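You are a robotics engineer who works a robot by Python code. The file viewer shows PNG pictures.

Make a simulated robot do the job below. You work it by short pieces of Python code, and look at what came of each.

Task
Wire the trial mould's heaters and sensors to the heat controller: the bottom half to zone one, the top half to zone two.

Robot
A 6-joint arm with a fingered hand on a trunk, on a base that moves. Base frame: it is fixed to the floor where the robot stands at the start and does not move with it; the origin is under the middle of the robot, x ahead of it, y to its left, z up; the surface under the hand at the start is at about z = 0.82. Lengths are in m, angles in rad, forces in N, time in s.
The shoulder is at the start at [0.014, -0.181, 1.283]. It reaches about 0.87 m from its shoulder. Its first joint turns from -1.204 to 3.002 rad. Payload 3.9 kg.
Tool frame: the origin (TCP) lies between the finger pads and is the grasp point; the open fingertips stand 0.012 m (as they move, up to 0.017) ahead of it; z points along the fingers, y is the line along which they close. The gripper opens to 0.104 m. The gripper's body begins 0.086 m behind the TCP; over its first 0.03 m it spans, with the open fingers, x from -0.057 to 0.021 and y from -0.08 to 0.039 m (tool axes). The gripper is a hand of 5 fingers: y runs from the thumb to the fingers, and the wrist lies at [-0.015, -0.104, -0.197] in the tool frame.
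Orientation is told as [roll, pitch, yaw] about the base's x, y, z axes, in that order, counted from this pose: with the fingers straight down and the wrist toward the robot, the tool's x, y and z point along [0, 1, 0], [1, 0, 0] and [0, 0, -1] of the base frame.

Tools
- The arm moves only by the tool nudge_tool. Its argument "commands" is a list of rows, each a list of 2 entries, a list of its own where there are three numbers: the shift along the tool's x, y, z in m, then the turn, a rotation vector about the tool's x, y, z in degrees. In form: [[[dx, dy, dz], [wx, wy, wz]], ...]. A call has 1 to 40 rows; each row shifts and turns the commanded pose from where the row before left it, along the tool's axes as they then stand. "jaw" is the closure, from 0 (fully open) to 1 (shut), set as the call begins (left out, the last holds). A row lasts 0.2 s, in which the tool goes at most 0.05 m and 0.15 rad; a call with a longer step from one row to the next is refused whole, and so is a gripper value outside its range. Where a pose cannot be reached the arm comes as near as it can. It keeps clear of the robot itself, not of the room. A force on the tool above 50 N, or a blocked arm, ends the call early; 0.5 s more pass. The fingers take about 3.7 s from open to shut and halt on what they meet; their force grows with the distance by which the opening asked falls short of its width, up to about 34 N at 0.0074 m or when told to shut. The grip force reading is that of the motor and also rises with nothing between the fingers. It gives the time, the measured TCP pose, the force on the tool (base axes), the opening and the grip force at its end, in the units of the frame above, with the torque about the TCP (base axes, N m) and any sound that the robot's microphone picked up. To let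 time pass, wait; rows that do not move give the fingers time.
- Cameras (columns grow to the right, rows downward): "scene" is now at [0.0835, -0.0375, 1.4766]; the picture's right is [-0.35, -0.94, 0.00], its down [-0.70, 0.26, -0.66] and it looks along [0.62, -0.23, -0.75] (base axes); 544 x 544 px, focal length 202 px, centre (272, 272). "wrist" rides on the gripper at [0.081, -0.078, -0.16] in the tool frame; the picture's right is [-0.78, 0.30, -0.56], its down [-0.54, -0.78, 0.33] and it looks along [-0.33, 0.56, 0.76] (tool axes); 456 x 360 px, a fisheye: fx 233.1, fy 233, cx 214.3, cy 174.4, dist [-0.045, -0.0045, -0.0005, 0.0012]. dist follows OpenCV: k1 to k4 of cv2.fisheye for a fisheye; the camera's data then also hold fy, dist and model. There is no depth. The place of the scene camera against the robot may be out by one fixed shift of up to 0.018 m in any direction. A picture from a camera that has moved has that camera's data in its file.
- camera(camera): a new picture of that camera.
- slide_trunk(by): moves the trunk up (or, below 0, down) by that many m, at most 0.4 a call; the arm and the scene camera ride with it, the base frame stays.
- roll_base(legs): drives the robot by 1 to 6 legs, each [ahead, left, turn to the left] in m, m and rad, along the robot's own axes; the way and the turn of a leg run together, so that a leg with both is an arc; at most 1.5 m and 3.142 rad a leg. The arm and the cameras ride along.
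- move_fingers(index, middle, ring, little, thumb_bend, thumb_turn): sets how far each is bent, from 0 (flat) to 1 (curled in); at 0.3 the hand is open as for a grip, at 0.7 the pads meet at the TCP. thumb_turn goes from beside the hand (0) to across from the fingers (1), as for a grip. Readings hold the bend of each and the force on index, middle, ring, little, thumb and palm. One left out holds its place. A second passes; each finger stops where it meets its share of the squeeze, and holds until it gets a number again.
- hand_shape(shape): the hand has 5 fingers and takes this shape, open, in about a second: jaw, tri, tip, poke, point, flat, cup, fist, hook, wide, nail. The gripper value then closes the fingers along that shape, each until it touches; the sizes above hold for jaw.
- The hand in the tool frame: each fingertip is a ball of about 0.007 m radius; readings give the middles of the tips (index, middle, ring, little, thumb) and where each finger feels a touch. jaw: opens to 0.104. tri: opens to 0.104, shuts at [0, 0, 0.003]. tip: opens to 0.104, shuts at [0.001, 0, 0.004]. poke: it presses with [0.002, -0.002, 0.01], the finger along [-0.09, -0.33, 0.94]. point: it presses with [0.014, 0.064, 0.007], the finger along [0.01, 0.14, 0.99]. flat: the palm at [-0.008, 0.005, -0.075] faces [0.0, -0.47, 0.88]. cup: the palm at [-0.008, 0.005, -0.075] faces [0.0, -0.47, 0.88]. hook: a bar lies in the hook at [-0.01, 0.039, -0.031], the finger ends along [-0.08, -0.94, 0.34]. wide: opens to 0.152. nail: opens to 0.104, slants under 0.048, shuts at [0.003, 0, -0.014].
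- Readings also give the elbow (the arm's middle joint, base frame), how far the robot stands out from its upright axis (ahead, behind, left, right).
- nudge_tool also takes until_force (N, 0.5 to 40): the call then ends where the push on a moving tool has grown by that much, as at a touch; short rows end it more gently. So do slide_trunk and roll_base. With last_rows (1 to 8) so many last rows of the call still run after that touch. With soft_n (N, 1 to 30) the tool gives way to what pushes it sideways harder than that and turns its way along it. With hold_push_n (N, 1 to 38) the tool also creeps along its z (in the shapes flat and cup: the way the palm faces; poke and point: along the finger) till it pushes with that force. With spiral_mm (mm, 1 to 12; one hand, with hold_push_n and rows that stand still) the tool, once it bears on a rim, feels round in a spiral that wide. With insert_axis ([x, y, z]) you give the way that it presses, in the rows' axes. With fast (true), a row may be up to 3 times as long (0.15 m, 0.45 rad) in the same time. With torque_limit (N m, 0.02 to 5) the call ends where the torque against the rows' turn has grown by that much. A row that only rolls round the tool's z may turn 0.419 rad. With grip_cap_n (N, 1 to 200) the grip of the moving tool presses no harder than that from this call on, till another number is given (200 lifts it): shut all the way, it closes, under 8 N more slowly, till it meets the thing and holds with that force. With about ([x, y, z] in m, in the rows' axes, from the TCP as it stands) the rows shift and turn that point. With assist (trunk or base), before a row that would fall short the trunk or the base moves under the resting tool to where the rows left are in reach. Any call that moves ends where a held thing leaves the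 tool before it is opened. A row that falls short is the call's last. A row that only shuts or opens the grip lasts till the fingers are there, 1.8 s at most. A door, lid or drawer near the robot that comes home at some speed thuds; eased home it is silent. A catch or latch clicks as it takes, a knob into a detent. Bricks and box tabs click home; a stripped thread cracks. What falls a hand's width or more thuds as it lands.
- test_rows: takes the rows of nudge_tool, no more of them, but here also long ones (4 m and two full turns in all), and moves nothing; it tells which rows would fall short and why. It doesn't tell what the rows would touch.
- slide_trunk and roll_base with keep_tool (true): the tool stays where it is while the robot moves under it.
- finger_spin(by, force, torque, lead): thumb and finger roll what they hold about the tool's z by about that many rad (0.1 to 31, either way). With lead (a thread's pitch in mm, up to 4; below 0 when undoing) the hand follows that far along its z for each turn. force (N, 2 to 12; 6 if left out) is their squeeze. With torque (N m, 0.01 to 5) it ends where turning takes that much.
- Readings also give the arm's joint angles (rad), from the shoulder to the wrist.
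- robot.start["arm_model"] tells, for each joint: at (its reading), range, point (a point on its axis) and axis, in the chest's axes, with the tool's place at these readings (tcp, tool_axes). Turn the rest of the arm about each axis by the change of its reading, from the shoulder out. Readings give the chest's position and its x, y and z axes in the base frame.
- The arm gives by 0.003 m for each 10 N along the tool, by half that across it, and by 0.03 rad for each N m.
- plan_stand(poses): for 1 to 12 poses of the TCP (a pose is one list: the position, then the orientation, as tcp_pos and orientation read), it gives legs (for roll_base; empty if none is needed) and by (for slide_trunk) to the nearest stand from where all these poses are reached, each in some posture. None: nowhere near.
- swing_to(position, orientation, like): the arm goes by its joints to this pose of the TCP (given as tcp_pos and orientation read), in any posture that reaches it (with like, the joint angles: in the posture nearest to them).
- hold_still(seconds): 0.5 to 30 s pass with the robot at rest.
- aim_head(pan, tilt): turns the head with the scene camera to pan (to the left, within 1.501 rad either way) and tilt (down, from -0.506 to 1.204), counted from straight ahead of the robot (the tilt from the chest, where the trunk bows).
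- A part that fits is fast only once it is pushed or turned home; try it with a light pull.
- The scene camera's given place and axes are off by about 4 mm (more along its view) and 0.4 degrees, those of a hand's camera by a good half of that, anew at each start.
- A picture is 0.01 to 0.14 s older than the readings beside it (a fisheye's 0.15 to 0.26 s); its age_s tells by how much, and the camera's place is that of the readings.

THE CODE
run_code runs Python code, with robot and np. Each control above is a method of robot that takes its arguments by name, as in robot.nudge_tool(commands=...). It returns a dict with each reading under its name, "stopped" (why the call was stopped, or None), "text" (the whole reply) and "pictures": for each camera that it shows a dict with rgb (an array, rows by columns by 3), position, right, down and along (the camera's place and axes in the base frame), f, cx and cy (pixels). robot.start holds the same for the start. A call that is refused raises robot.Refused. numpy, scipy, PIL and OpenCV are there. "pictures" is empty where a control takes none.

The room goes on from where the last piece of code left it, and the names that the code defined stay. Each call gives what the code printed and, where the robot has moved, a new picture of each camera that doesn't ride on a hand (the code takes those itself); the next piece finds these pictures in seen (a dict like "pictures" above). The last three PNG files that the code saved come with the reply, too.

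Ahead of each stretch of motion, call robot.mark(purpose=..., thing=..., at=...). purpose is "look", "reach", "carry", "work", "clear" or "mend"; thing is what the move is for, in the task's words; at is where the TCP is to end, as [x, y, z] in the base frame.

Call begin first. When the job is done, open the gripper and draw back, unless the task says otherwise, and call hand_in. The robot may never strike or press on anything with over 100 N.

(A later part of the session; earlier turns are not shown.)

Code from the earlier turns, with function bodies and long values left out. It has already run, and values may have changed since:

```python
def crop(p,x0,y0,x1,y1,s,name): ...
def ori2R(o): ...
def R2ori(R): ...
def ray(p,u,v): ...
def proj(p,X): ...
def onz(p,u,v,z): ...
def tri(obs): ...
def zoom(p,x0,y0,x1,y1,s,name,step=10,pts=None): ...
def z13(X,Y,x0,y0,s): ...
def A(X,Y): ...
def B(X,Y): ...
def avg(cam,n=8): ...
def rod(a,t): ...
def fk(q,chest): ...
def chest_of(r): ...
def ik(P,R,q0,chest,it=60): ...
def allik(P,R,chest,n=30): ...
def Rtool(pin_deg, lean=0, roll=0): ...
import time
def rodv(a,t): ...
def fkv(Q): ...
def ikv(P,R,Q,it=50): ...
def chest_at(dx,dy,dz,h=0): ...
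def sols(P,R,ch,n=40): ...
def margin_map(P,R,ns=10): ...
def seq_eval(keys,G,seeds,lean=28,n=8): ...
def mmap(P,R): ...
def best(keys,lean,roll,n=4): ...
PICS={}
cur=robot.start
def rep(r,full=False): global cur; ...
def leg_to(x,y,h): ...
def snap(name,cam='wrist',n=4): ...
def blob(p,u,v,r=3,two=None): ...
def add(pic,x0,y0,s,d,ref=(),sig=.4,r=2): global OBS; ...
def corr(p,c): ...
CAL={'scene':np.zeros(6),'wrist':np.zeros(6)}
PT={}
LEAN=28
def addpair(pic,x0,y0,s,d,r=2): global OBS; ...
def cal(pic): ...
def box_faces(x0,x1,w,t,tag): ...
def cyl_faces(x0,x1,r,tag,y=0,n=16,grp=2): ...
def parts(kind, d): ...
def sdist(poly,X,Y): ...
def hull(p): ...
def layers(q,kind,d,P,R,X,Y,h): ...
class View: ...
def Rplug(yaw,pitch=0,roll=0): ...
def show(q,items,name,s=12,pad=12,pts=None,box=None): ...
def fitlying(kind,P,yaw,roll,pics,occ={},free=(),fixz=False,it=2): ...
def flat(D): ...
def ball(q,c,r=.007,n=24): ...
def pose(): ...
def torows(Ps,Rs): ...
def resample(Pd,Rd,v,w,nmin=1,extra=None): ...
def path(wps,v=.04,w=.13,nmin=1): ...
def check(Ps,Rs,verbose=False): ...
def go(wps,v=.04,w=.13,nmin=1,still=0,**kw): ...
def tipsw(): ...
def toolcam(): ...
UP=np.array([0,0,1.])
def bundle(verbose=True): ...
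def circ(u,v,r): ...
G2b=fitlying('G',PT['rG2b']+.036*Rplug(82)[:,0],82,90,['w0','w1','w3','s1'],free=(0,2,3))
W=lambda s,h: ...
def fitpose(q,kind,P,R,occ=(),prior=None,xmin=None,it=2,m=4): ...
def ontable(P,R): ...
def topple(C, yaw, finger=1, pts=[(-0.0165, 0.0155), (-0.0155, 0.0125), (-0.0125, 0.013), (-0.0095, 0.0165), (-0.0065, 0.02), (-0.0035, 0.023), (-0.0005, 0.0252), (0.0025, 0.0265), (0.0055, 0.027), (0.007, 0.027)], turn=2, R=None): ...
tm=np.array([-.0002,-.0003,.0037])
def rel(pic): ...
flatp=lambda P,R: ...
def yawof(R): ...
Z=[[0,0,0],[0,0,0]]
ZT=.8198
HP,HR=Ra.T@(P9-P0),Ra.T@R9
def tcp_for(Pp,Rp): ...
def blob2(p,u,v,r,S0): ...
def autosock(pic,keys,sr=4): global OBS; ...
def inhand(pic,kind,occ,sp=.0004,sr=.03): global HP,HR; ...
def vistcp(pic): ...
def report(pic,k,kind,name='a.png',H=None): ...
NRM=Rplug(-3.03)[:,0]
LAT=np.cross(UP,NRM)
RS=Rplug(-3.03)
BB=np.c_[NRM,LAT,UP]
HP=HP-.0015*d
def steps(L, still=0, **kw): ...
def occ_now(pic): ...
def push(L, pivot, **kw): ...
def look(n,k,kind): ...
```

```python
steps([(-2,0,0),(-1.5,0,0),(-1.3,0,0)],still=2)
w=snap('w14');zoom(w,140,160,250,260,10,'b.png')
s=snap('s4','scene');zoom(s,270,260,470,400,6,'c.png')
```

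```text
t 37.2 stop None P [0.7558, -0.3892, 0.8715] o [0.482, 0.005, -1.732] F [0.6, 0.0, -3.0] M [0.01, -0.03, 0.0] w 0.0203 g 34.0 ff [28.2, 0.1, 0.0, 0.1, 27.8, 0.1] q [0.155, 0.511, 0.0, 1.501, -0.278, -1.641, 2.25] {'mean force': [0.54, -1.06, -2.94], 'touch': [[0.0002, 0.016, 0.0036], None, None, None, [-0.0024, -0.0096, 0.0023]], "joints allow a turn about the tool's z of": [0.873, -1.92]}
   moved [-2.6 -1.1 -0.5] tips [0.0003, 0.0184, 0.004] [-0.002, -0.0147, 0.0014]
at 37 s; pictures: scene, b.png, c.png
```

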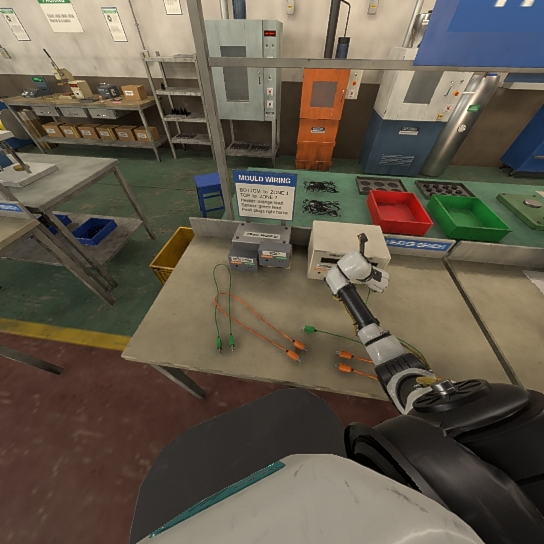

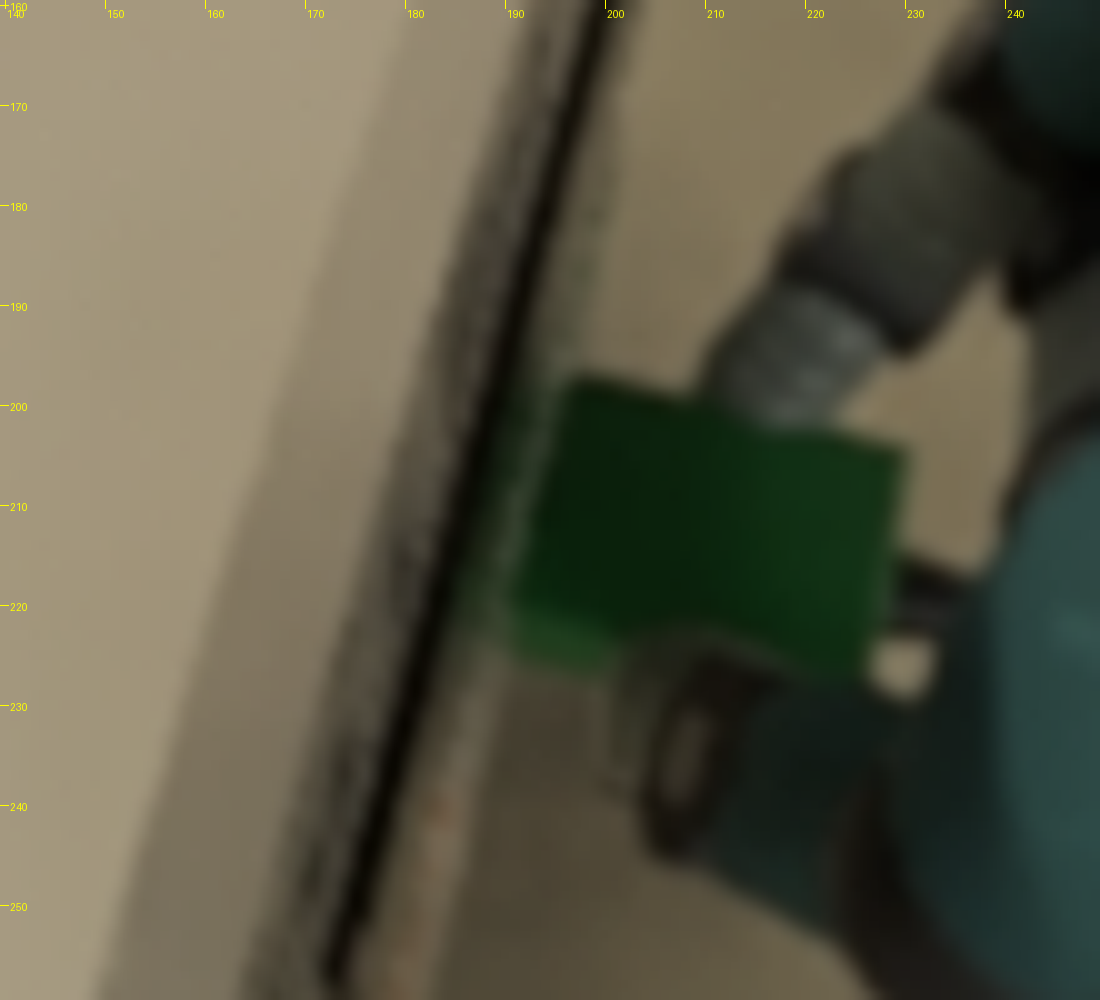

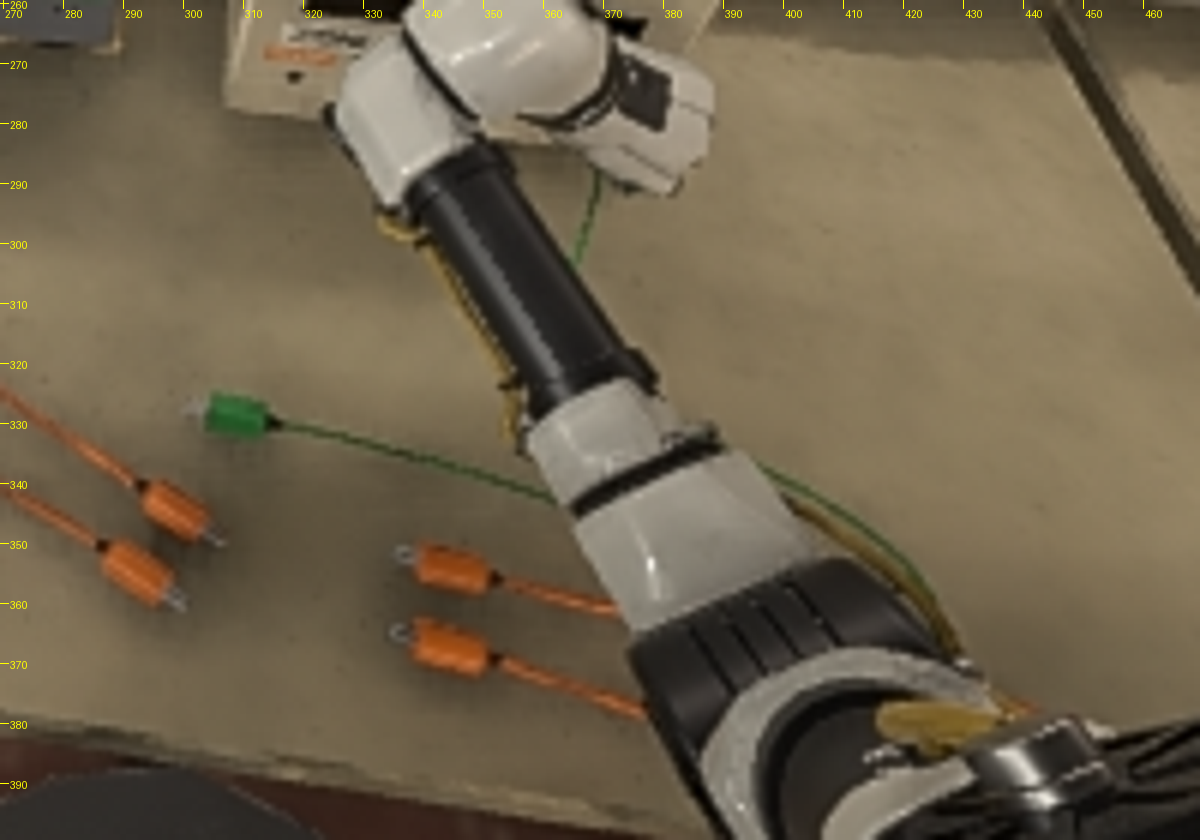

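```python
steps([(-1.2,-.2,-.4),(-1.2,-.2,-.4)],still=2)
w=snap('w15');zoom(w,140,160,250,260,10,'b.png')
G2b=fitlying('G',G2b[0]*[1,1,0]+[0,0,ZT+.011],G2b[1],90,['w3','w4','s4'],fixz=True)
```

```text
t 38.3 stop None P [0.7559, -0.3883, 0.8714] o [0.485, 0.006, -1.732] F [4.1, -1.4, -1.1] M [0.0, -0.01, 0.01] w 0.0203 g 34.5 ff [29.0, 0.0, 0.0, 0.1, 28.5, 0.1] q [0.148, 0.513, 0.0, 1.508, -0.279, -1.639, 2.253] {'mean force': [4.13, -0.95, -1.73], 'touch': [[0.0001, 0.0149, 0.0024], None, None, None, [-0.0005, -0.01, 0.0016]], "joints allow a turn about the tool's z of": [0.873, -1.92]}
   moved [ 0.1  0.9 -0.1] tips [0.0003, 0.0184, 0.004] [-0.002, -0.0147, 0.0014]
G [ 0.5558 -0.1475  0.8308] yaw 83.3 [0.031  0.0218 0.012  0.0142 0.0015] rms 2.87
at 38 s; pictures: scene, b.png
```

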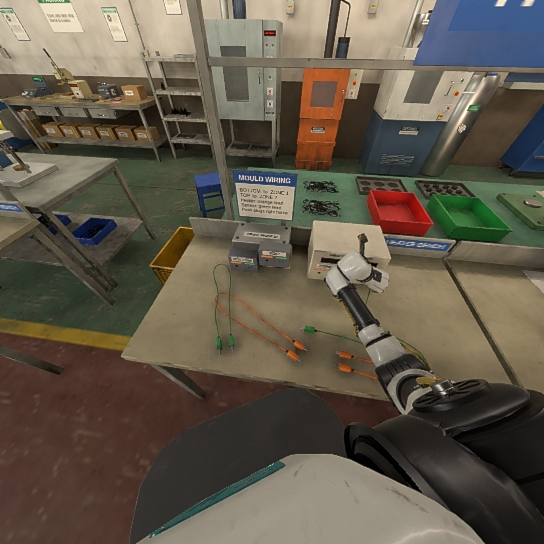

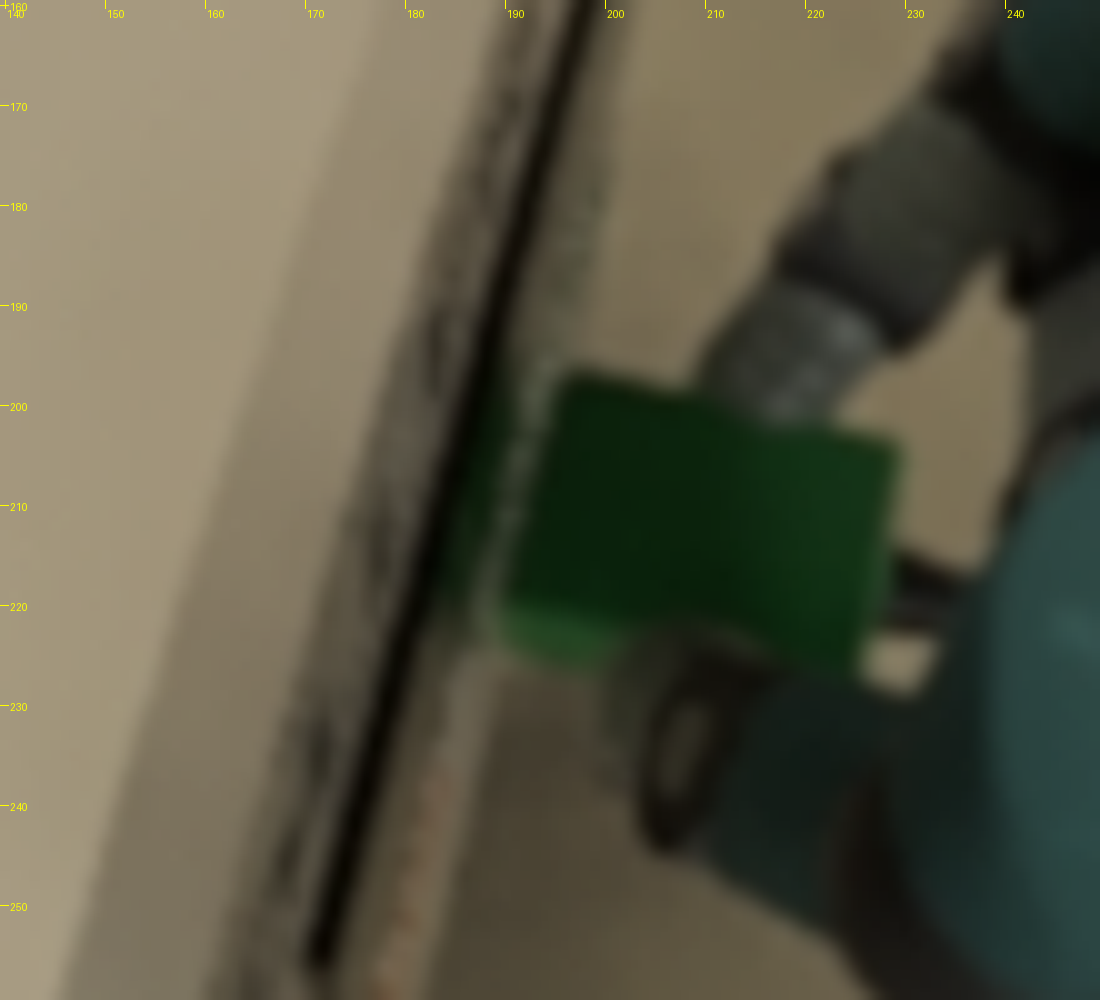

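```python
def release(thing):
    P0,Ra=pose();robot.mark(purpose='clear',thing=thing,at=(P0-.015*NRM+.03*UP).tolist())
    rep(robot.nudge_tool(commands=[Z],jaw=.67))
release('green sensor plug in zone two')
P0,Ra=pose();Cb=G2b[0]-.017*Rplug(G2b[1])[:,0];Rh=Rtool(G2b[1],LEAN);ti=np.array([-.0003,.0242,.0042])
Ph=np.r_[Cb[:2],ZT+.04]+.018*Rh[:,1]-Rh@ti
wps=[(P0-.012*NRM+.028*UP,Ra),(np.array([.66,-.31,.915]),Rtool(25,LEAN)),(Ph+[.012,-.016,.018],Rtool(76,LEAN)),(Ph,Rh)]
m,e=check(*path(wps))
if cur['gripper_width']>.03 and e<.002:
    robot.mark(purpose='reach',thing='green sensor lead, second plug',at=(Ph-.025*UP).tolist())
    go(wps,v=.035);print(cur['fingertips'])
    w=snap('w16');zoom(w,0,0,456,360,2.5,'a.png',20)
```

```text
t 41.1 stop None P [0.754, -0.3878, 0.8721] o [0.484, 0.005, -1.731] F [0.1, -0.1, 0.9] M [0.0, 0.03, 0.04] w 0.0357 g 0.0 ff [0.1, 0.0, 0.1, 0.0, 0.1, 0.0] q [0.148, 0.517, 0.0, 1.508, -0.274, -1.641, 2.251] {'mean force': [0.42, -0.34, -0.18], "joints allow a turn about the tool's z of": [0.873, -1.92]}
rows 16 margin 0.17 err 0.0001 maxdq 0.17 qend [-0.61  0.45  2.31  0.08 -0.89  1.12]
t 45.4 stop None P [0.5466, -0.1674, 0.8644] o [0.494, 0.001, -0.121] F [-0.2, 0.5, 0.3] M [-0.02, 0.02, 0.02] w 0.0357 g 0.2 ff [0.0, 0.1, 0.1, 0.0, 0.0, 0.0] q [-0.609, 0.435, 0.0, 2.323, 0.079, -0.899, 1.115] {"joints allow a turn about the tool's z of": [1.222, -0.873]}
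   miss mm [-0.9 -2.   0.8] deg [ 0.31  0.02 -0.27]
[[-0.0003, 0.0237, 0.0048], [-0.0088, -0.0033, -0.0478], [-0.0257, -0.0071, -0.0553], [-0.0355, -0.0095, -0.0621], [-0.0001, -0.0248, 0.0022]]
at 45 s; pictures: scene, a.png
```

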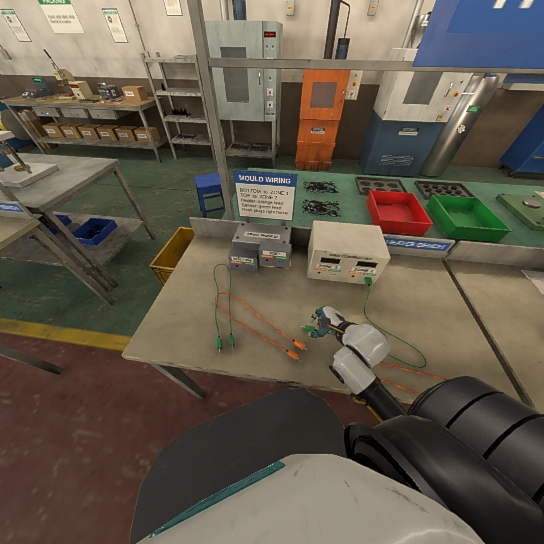

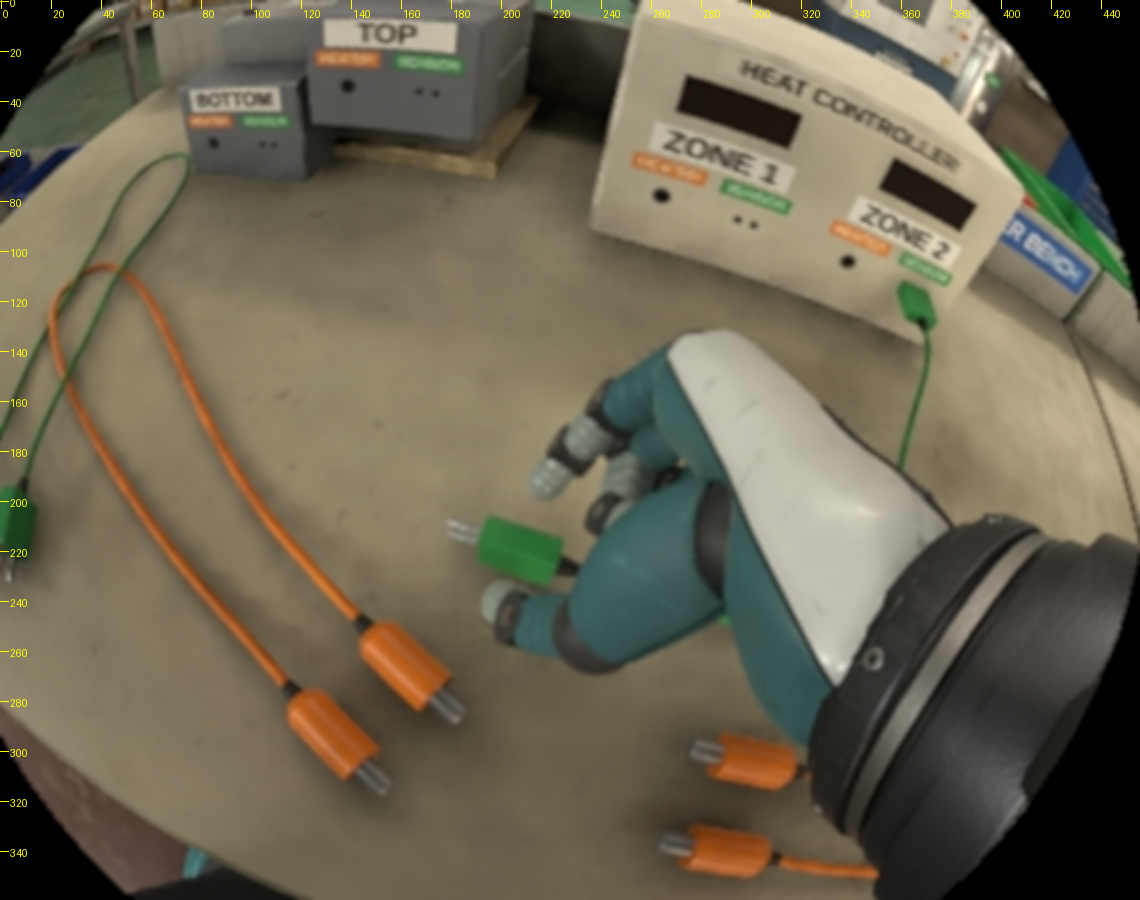

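```python
def lying(pic,kind,P,yaw,roll,h,occ=None,free=False,name='a.png'):
    q=rel(pic);P=np.r_[P[:2],ZT+h];Rr=Rplug(yaw,0,roll)
    pr=(lambda P,R:np.r_[ontable(P,R),R[2,0]/.02]) if free else (lambda P,R:np.r_[(P[2]-ZT-h)/.0001,(R[2]-Rr[2])/.003])
    P,R=fitpose(q,kind,P,Rr,occ_now(pic) if occ is None else occ,pr,it=3);show(q,[(kind,P,R)],name,pts=tipsw());return P,R
P,R=lying('w16','G',G2b[0],G2b[1],90,.011)
autosock('w16',['1H','1S','2H','BH','BS','TH','TS'],3)
TOP=[(-.0175,.032),(-.0175,.023),(-.017,.016),(-.0158,.0135),(-.013,.014),(-.010,.0175),(-.007,.0205),(-.0035,.0223),(0,.023),(.004,.023),(.008,.0225),(.012,.022)]
if np.linalg.norm(P[:2]-G2b[0][:2])<.006:
    robot.mark(purpose='work',thing='second green sensor plug: lay it flat to match the socket',at=[.518,-.161,.85])
    topple(P-.017*R[:,0],yawof(R),finger=0,pts=TOP,turn=4,R=Rtool(yawof(R),LEAN,10))
    w=snap('w17');zoom(w,140,150,270,290,8,'b.png')
```

```text
fit [ 0.5561 -0.1495  0.8308] ypr [83.2  0.  89.7] rms 2.83
1H [0.  0.1]; 1S [0.1 0.1]; 2H [0.2 0.2]; BH [0.3 0. ]; BS [0.2 0. ]; TH [0.2 0. ]; TS [0.1 0. ]; 
t 48.2 stop None P [0.5192, -0.1639, 0.8509] o [0.489, 0.172, -0.113] F [-0.5, 0.2, 0.3] M [-0.03, -0.02, -0.05] w 0.0357 g 0.0 ff [0.0, 0.0, 0.1, 0.0, 0.1, 0.0] q [-0.616, 0.471, 0.0, 2.353, 0.223, -1.033, 1.129] {"joints allow a turn about the tool's z of": [1.047, -0.873]}
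miss [-0.0004  0.0003  0.0007] [[ 0.5419 -0.1645  0.8425]
 [ 0.4947 -0.1602  0.8532]]
at 48 s; pictures: scene, a.png, b.png
```

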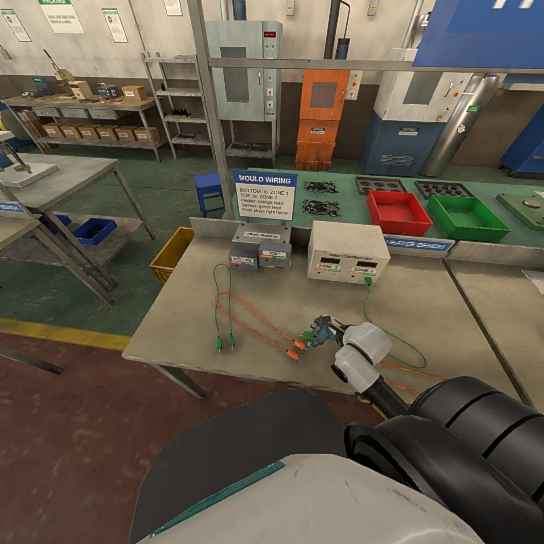

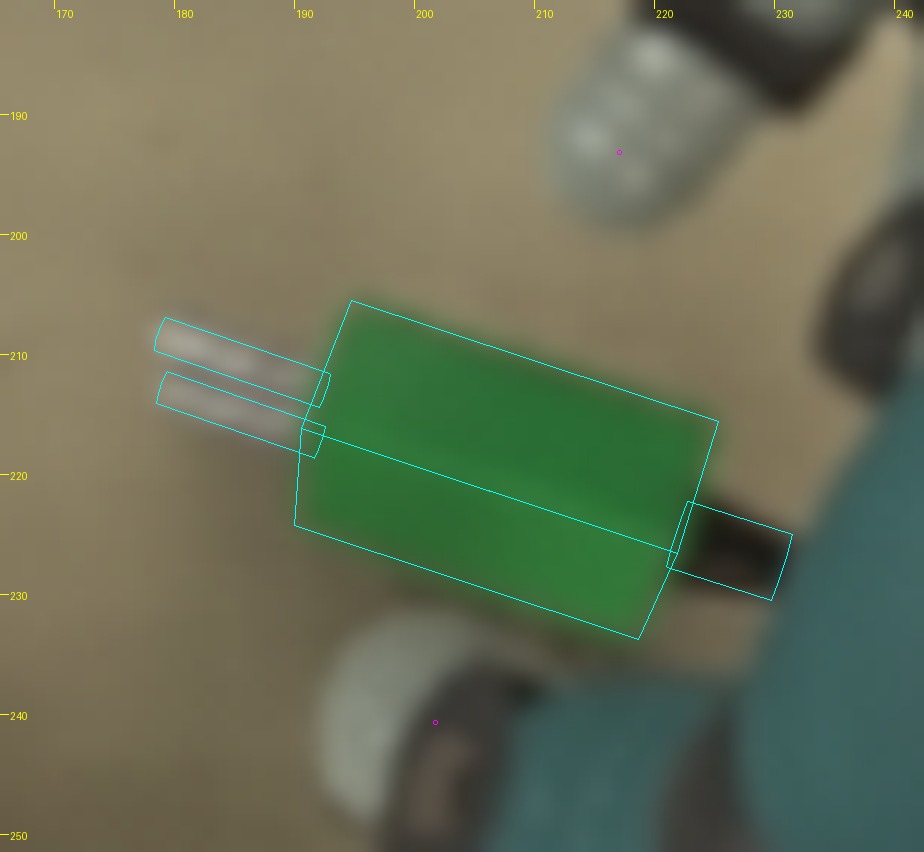

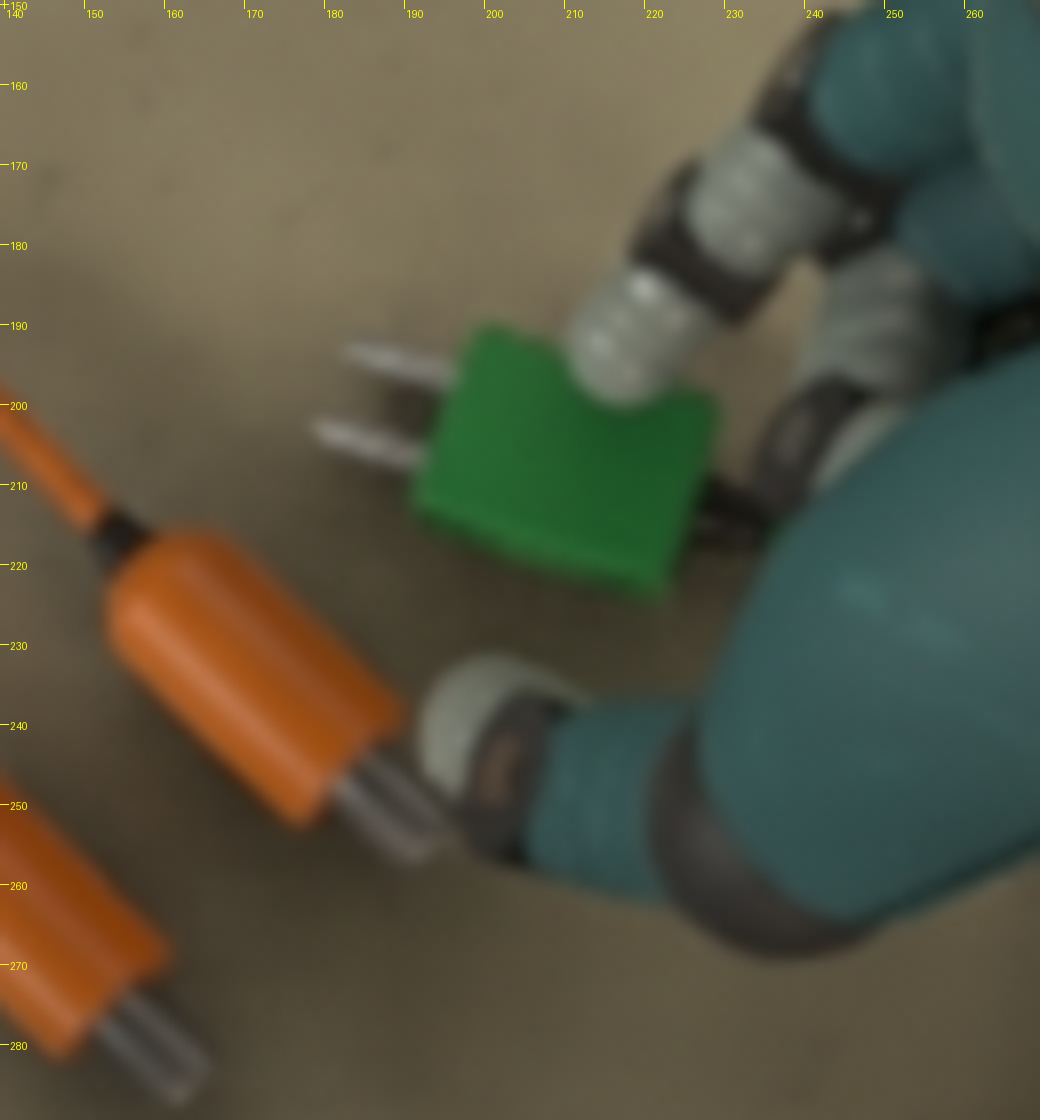

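```python
q=rel('w17')
P,R=lying('w17','G',onz(q,195,202,ZT+.008),85,10,.008,free=True)
print(R.T@(tipsw()[0]-P))
O1a=lying('w17','O',np.array([.492,-.146,0]),-121,0,.0096,name='c.png')
```

```text
fit [ 0.5334 -0.1458  0.8272] ypr [83.4  0.5  2.5] rms 3.28
[-0.0177 -0.0099  0.0156]
fit [ 0.4899 -0.1457  0.8292] ypr [-120.4   -0.7   -0.2] rms 3.38
at 48 s; pictures: a.png, c.png
```

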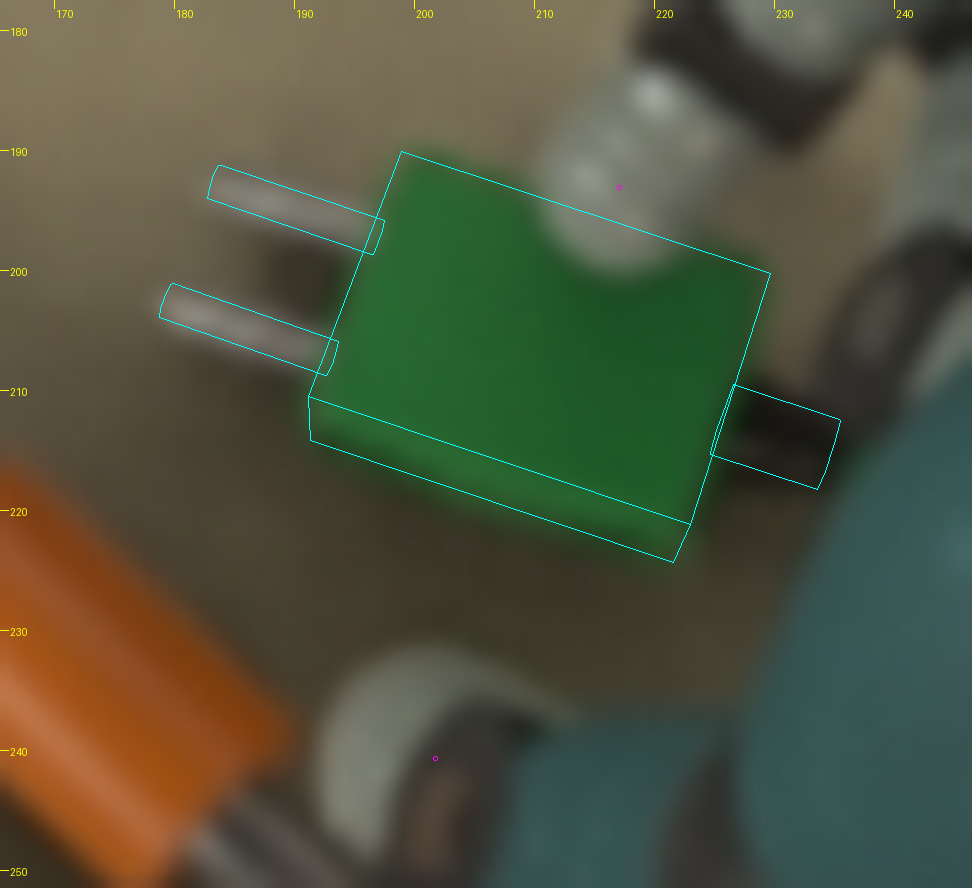

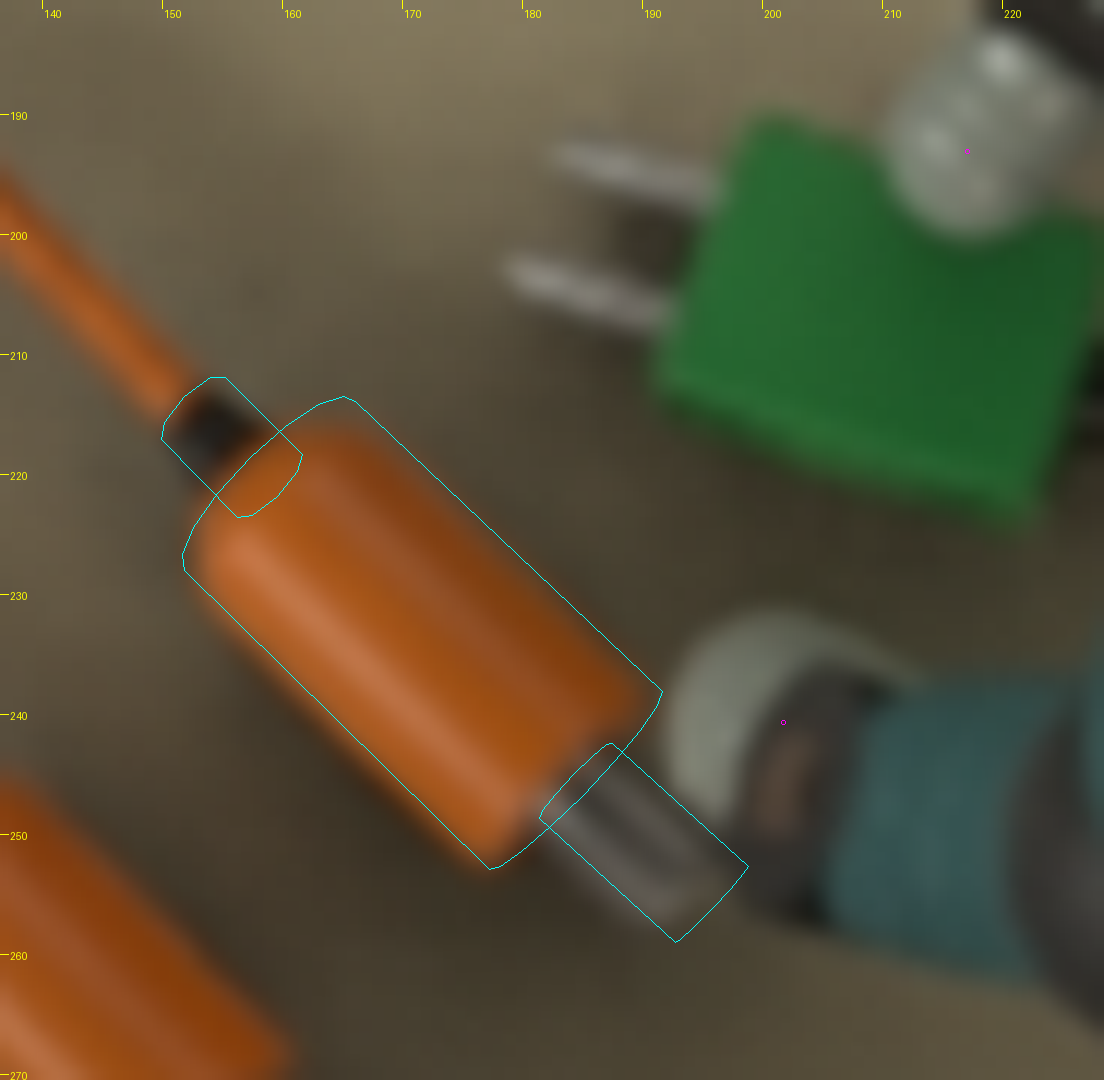

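```python
P,R=lying('w17','G',P,83.4,0,.006)
Rg=Rtool(yawof(R),LEAN);Cg=P-.017*R[:,0];Cg[2]=ZT+.009;Pn=Cg-Rg@tm
robot.mark(purpose='reach',thing='green sensor lead, second plug',at=Pn.tolist())
go([(Pn+.013*UP-.001*Rg[:,1],Rg),(Pn,Rg)],v=.0045,w=.06,until_force=2.)
print(tipsw());w=snap('w18');P,R=lying('w18','G',P,yawof(R),0,.006);print('tips in plug',(tipsw()-P)@R)
```

```text
fit [ 0.5338 -0.1457  0.8258] ypr [83.4  0.   0.1] rms 3.31
t 50.4 stop None P [0.53, -0.1624, 0.8323] o [0.491, 0.006, -0.113] F [0.0, -0.4, 0.6] M [0.0, 0.02, 0.02] w 0.0359 g 0.1 ff [0.3, 0.0, 0.0, 0.0, 0.4, 0.0] q [-0.621, 0.321, 0.0, 2.253, 0.065, -0.829, 1.002] {'touch': [[-0.005, 0.0251, 0.0108], None, None, None, [-0.0056, -0.0269, 0.0109]], "joints allow a turn about the tool's z of": [0.698, -0.873]}
   miss mm [-2.   1.8  0.1] deg [0.17 0.33 0.14]
[[ 0.5537 -0.1631  0.8278]
 [ 0.5055 -0.1587  0.8305]]
fit [ 0.5328 -0.1447  0.8259] ypr [83.7  0.  -0.1] rms 3.18
tips in plug [[-0.016  -0.0228  0.0019]
 [-0.0169  0.0256  0.0046]]
at 50 s; pictures: scene, a.png
```

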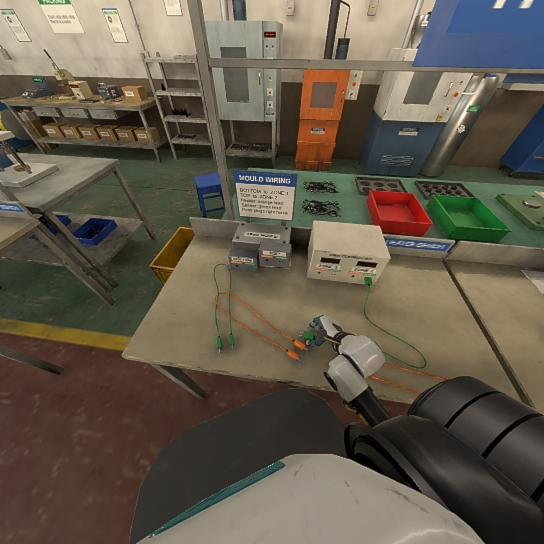

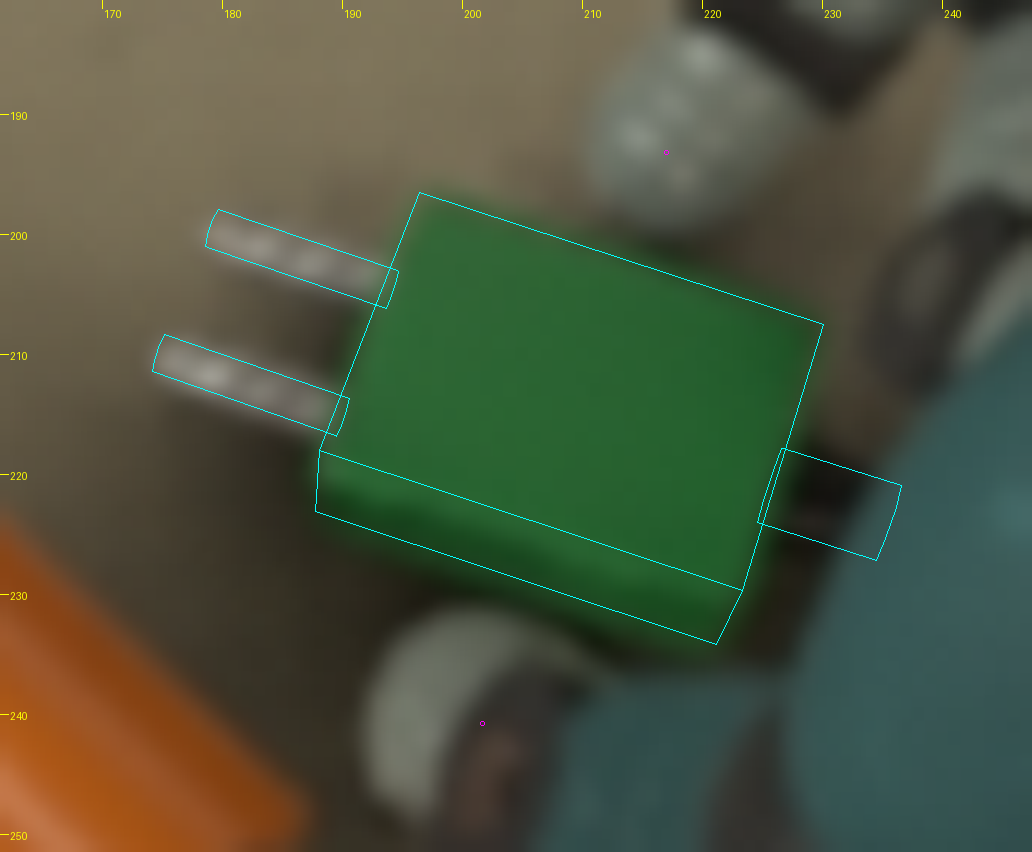

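```python
def grip(n,kind,P,R,h):
    global HP,HR
    rep(robot.nudge_tool(commands=[Z],jaw=1.0));snap(n);P,R=lying(n,kind,P,yawof(R),0,h,name='c.png');print('tips in plug',((tipsw()-P)@R).tolist())
    P0,Ra=pose();HP,HR=Ra.T@(P-P0),Ra.T@R
    return .015<cur['gripper_width']<.024 and min(cur['finger forces'][0],cur['finger forces'][4])>8
ok=grip('w19','G',P,R,.006)
P0,Ra=pose();Pt,Rt=tcp_for(PT['TS']-.04*NRM,RS)
wps=[(P0+[.002,0,.025],Ra),(np.array([.63,-.105,.9]),Rtool(38,LEAN)),(Pt-.02*NRM+[0,-.005,.002],Rtool(2,LEAN)),(Pt,Rt)]
m,e=check(*path(wps))
if ok and e<.002:
    robot.mark(purpose='carry',thing='green sensor plug to the TOP half sensor socket',at=(Pt+.04*NRM).tolist())
    go(wps,v=.03,w=.11);print(cur['fingertips'])
    w=snap('w20');zoom(w,0,0,456,360,2.5,'b.png',20)
    autosock('w20',['TH','TS'],4);bundle(1)
    H=inhand('w20','G',occ_now('w20'));report('w20','TS','G','a.png',H)
```

```text
t 52.0 stop None P [0.5304, -0.1633, 0.833] o [0.489, 0.006, -0.113] F [0.3, 0.2, 0.9] M [0.01, 0.03, 0.01] w 0.0206 g 14.8 ff [14.4, 0.0, 0.0, 0.0, 14.3, 0.1] q [-0.62, 0.325, 0.0, 2.251, 0.066, -0.829, 1.005] {'mean force': [0.05, -0.01, 1.31], 'touch': [[-0.0002, 0.0123, 0.0033], None, None, None, [-0.0001, -0.0132, 0.0032]], "joints allow a turn about the tool's z of": [0.698, -0.873]}
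fit [ 0.5326 -0.1462  0.8258] ypr [84.1  0.  -0.1] rms 3.57
tips in plug [[-0.015444909826423854, -0.015577168886731493, 0.003991272040934614], [-0.015922425572474534, 0.01821550075856359, 0.005768195493485804]]
rows 15 margin 0.08 err 0.0001 maxdq 0.16 qend [ 0.53 -0.26  1.18 -1.02 -1.71  2.23]
t 53.5 stop None P [0.5743, -0.1408, 0.8838] o [0.488, 0.007, -0.43] F [0.6, -0.4, -0.1] M [0.03, -0.02, 0.01] w 0.0213 g 15.6 ff [13.2, 0.1, 0.0, 0.0, 13.2, 0.1] q [-0.38, 0.021, 0.0, 2.302, -0.234, -1.166, 1.066] {'touch': [[-0.0006, 0.0128, 0.0029], None, None, None, [0.0003, -0.0132, 0.0023]], 'out of reach, approached as far as the arm can': "row 5 (row 5: the arm would meet the robot's body; short by 0.005 m and 0.035 rad)", "joints allow a turn about the tool's z of": [0.0, -1.396]}
   miss mm [-161.4  -93.6  -26.4] deg [-0.1   0.03 68.94]
[[0.0003, 0.016, 0.0036], [-0.0091, -0.002, -0.0592], [-0.0251, -0.004, -0.0647], [-0.0372, -0.0051, -0.0708], [0.0003, -0.0178, 0.0019]]
TH [1.  0.3]; TS [1.  0.4]; 
[ 0.0012  0.0048  0.0046 -0.0021  0.0016 -0.0035] table 0.8198726640176032
{'1H': [0.7833, -0.2045, 0.8639], '1S': [0.7803, -0.2604, 0.8638], '2H': [0.7763, -0.3361, 0.8639], '2S': [0.7733, -0.392, 0.8639], 'BH': [0.802, 0.1335, 0.8511], 'BS': [0.7989, 0.0774, 0.8511], 'TH': [0.7955, 0.0055, 0.9031], 'TS': [0.7925, -0.0506, 0.9031]}
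fit [ 0.5814 -0.1252  0.8766] ypr [67.   0.6  0.9] rms 3.92
 slip mm [-0.1  0.3  0. ] deg [1.  0.5 1.1]
vis-read [-0.4  0.9 -1.2] tip-socket (in,left,up) mm [-202.5  -71.5  -27.8] face [-207.4  -84.8  -27.7] ypr [70.1  0.5  0.8]
at 54 s; pictures: scene, c.png, b.png, a.png
```

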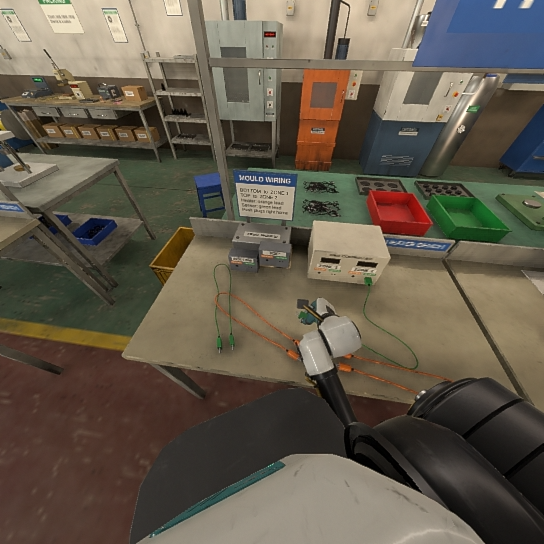

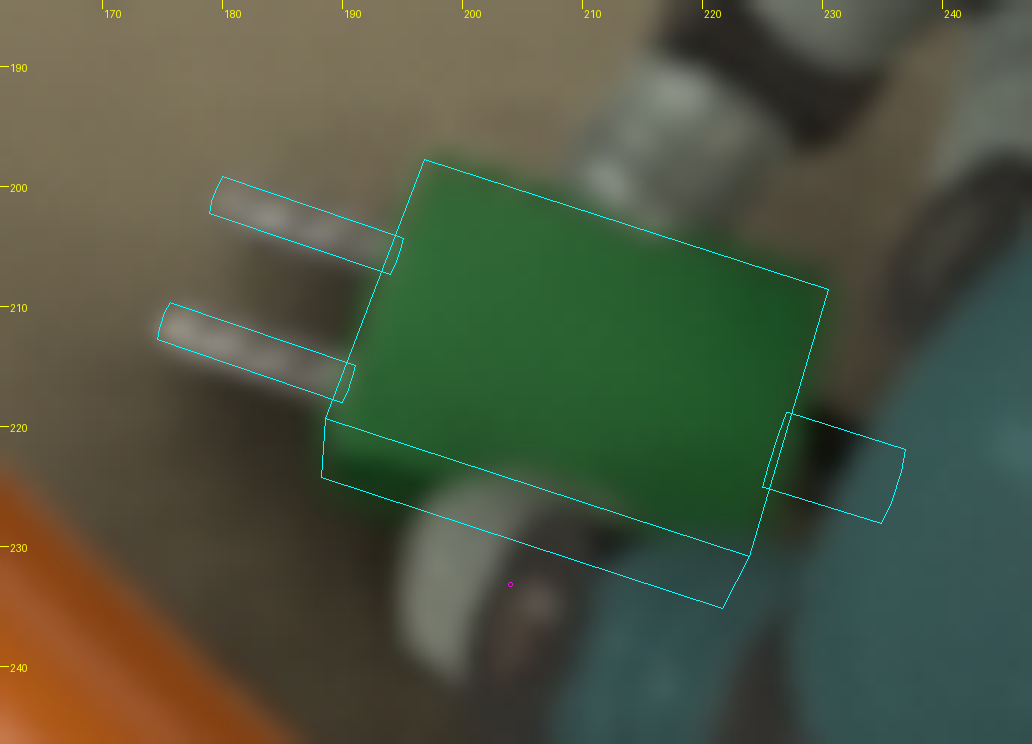

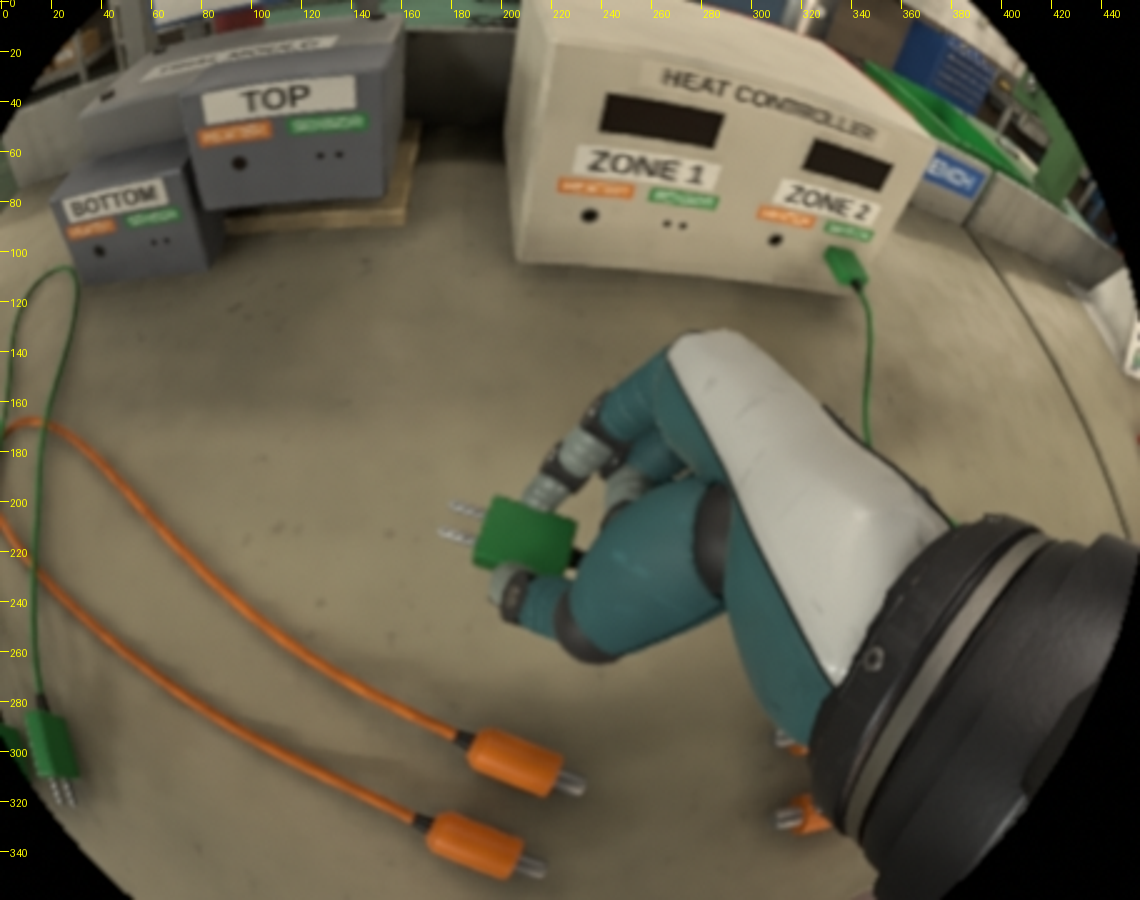

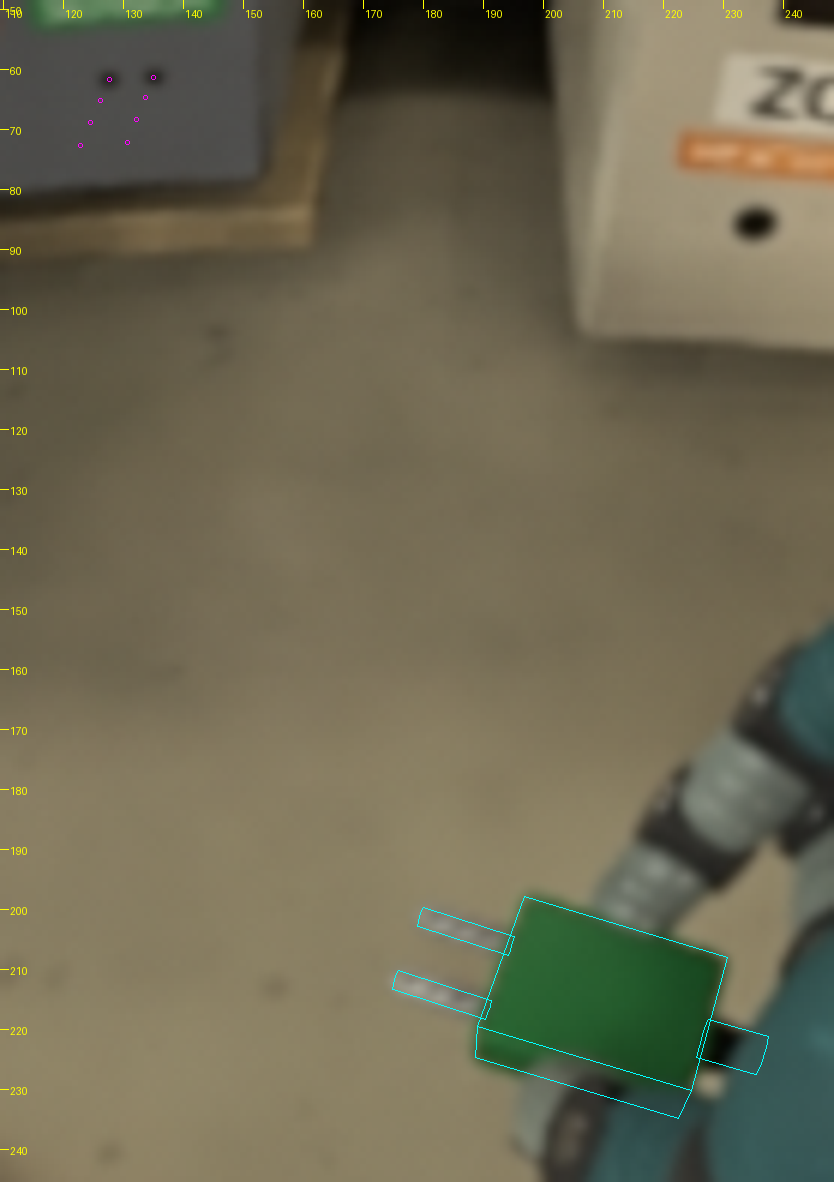

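```python
ch=chest_of(cur);qc=np.array(cur['joint angles'])
def test_q(qs):
    F=[fk(q,ch)[:2] for q in [qc]+qs];return robot.test_rows(commands=torows([f[0] for f in F],[f[1] for f in F]))
t0=time.time()
for j1,j4 in [(-.9,2.1),(-.4,2.0),(0,1.7),(.4,1.3),(.8,.8)]:
    qa=np.array([j1,.7,0,j4,-.2,-1.2,1.3]);q1=qc.copy();q1[1]=.4
    qs=[qc*.5+q1*.5,q1]+[q1+(qa-q1)*s for s in np.linspace(0,1,9)[1:]]+[np.r_[j1,j2,qa[2:]] for j2 in .7-.05*np.arange(1,22)]
    r=test_q(qs);print(j1,j4,r['text'][:330].replace('\n',' | '))
print(r.keys(),time.time()-t0)
```

```text
-0.9 2.1 would fall short: row 25, 26, 27, 28, 29, 30, 31 (row 25: the arm would meet the robot's body; short by 0.007 m and 0.017 rad; no clear posture reaches the last pose from here; it does with the base 0.071 m ahead and 0.071 to the left; with assist the robot looks for a place from which the rows are in reach) | fingertips at the la
-0.4 2.0 would fall short: row 24, 25, 26, 27, 28, 29, 30, 31 (row 24: the arm would meet the robot's body; short by 0.006 m and 0.017 rad; the last pose is in reach with the trunk moved by -0.1 m; with assist the robot looks for a place from which the rows are in reach) | fingertips at the last pose, as now bent (base frame): [[0.472, -0.
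0 1.7 would fall short: row 25, 26, 27, 28, 29, 30, 31 (row 25: the arm would meet the robot's body; short by 0.026 m and 0.052 rad; no clear posture reaches the last pose from here; it does with the base 0.071 m ahead and 0.071 to the left; it does with the tool turned by [0.262, 0.017, -0.017] rad about the base axes; with assist th
0.4 1.3 would fall short: row 28, 29, 30, 31 (row 28: the arm would meet the robot's body; short by 0.008 m and 0.017 rad; no clear posture reaches the last pose from here; it does with the base 0.071 m ahead and 0.071 to the left; it does with the tool turned by [0.157, 0.157, 0.122] rad about the base axes; with assist the robot looks
0.8 0.8 would fall short: row 31 (row 31: the arm would meet the robot's body; short by 0.034 m and 0.052 rad; the last pose is in reach with the trunk moved by 0.05 m; with assist the robot looks for a place from which the rows are in reach) | fingertips at the last pose, as now bent (base frame): [[0.727, 0.232, 0.856], [0.724, 0.194, 0
dict_keys(['stopped', 'text', 'would fall short', 'fingertips at the last pose, as now bent (base frame)', 'pictures']) 2.413782835006714
at 54 s; pictures: scene
```

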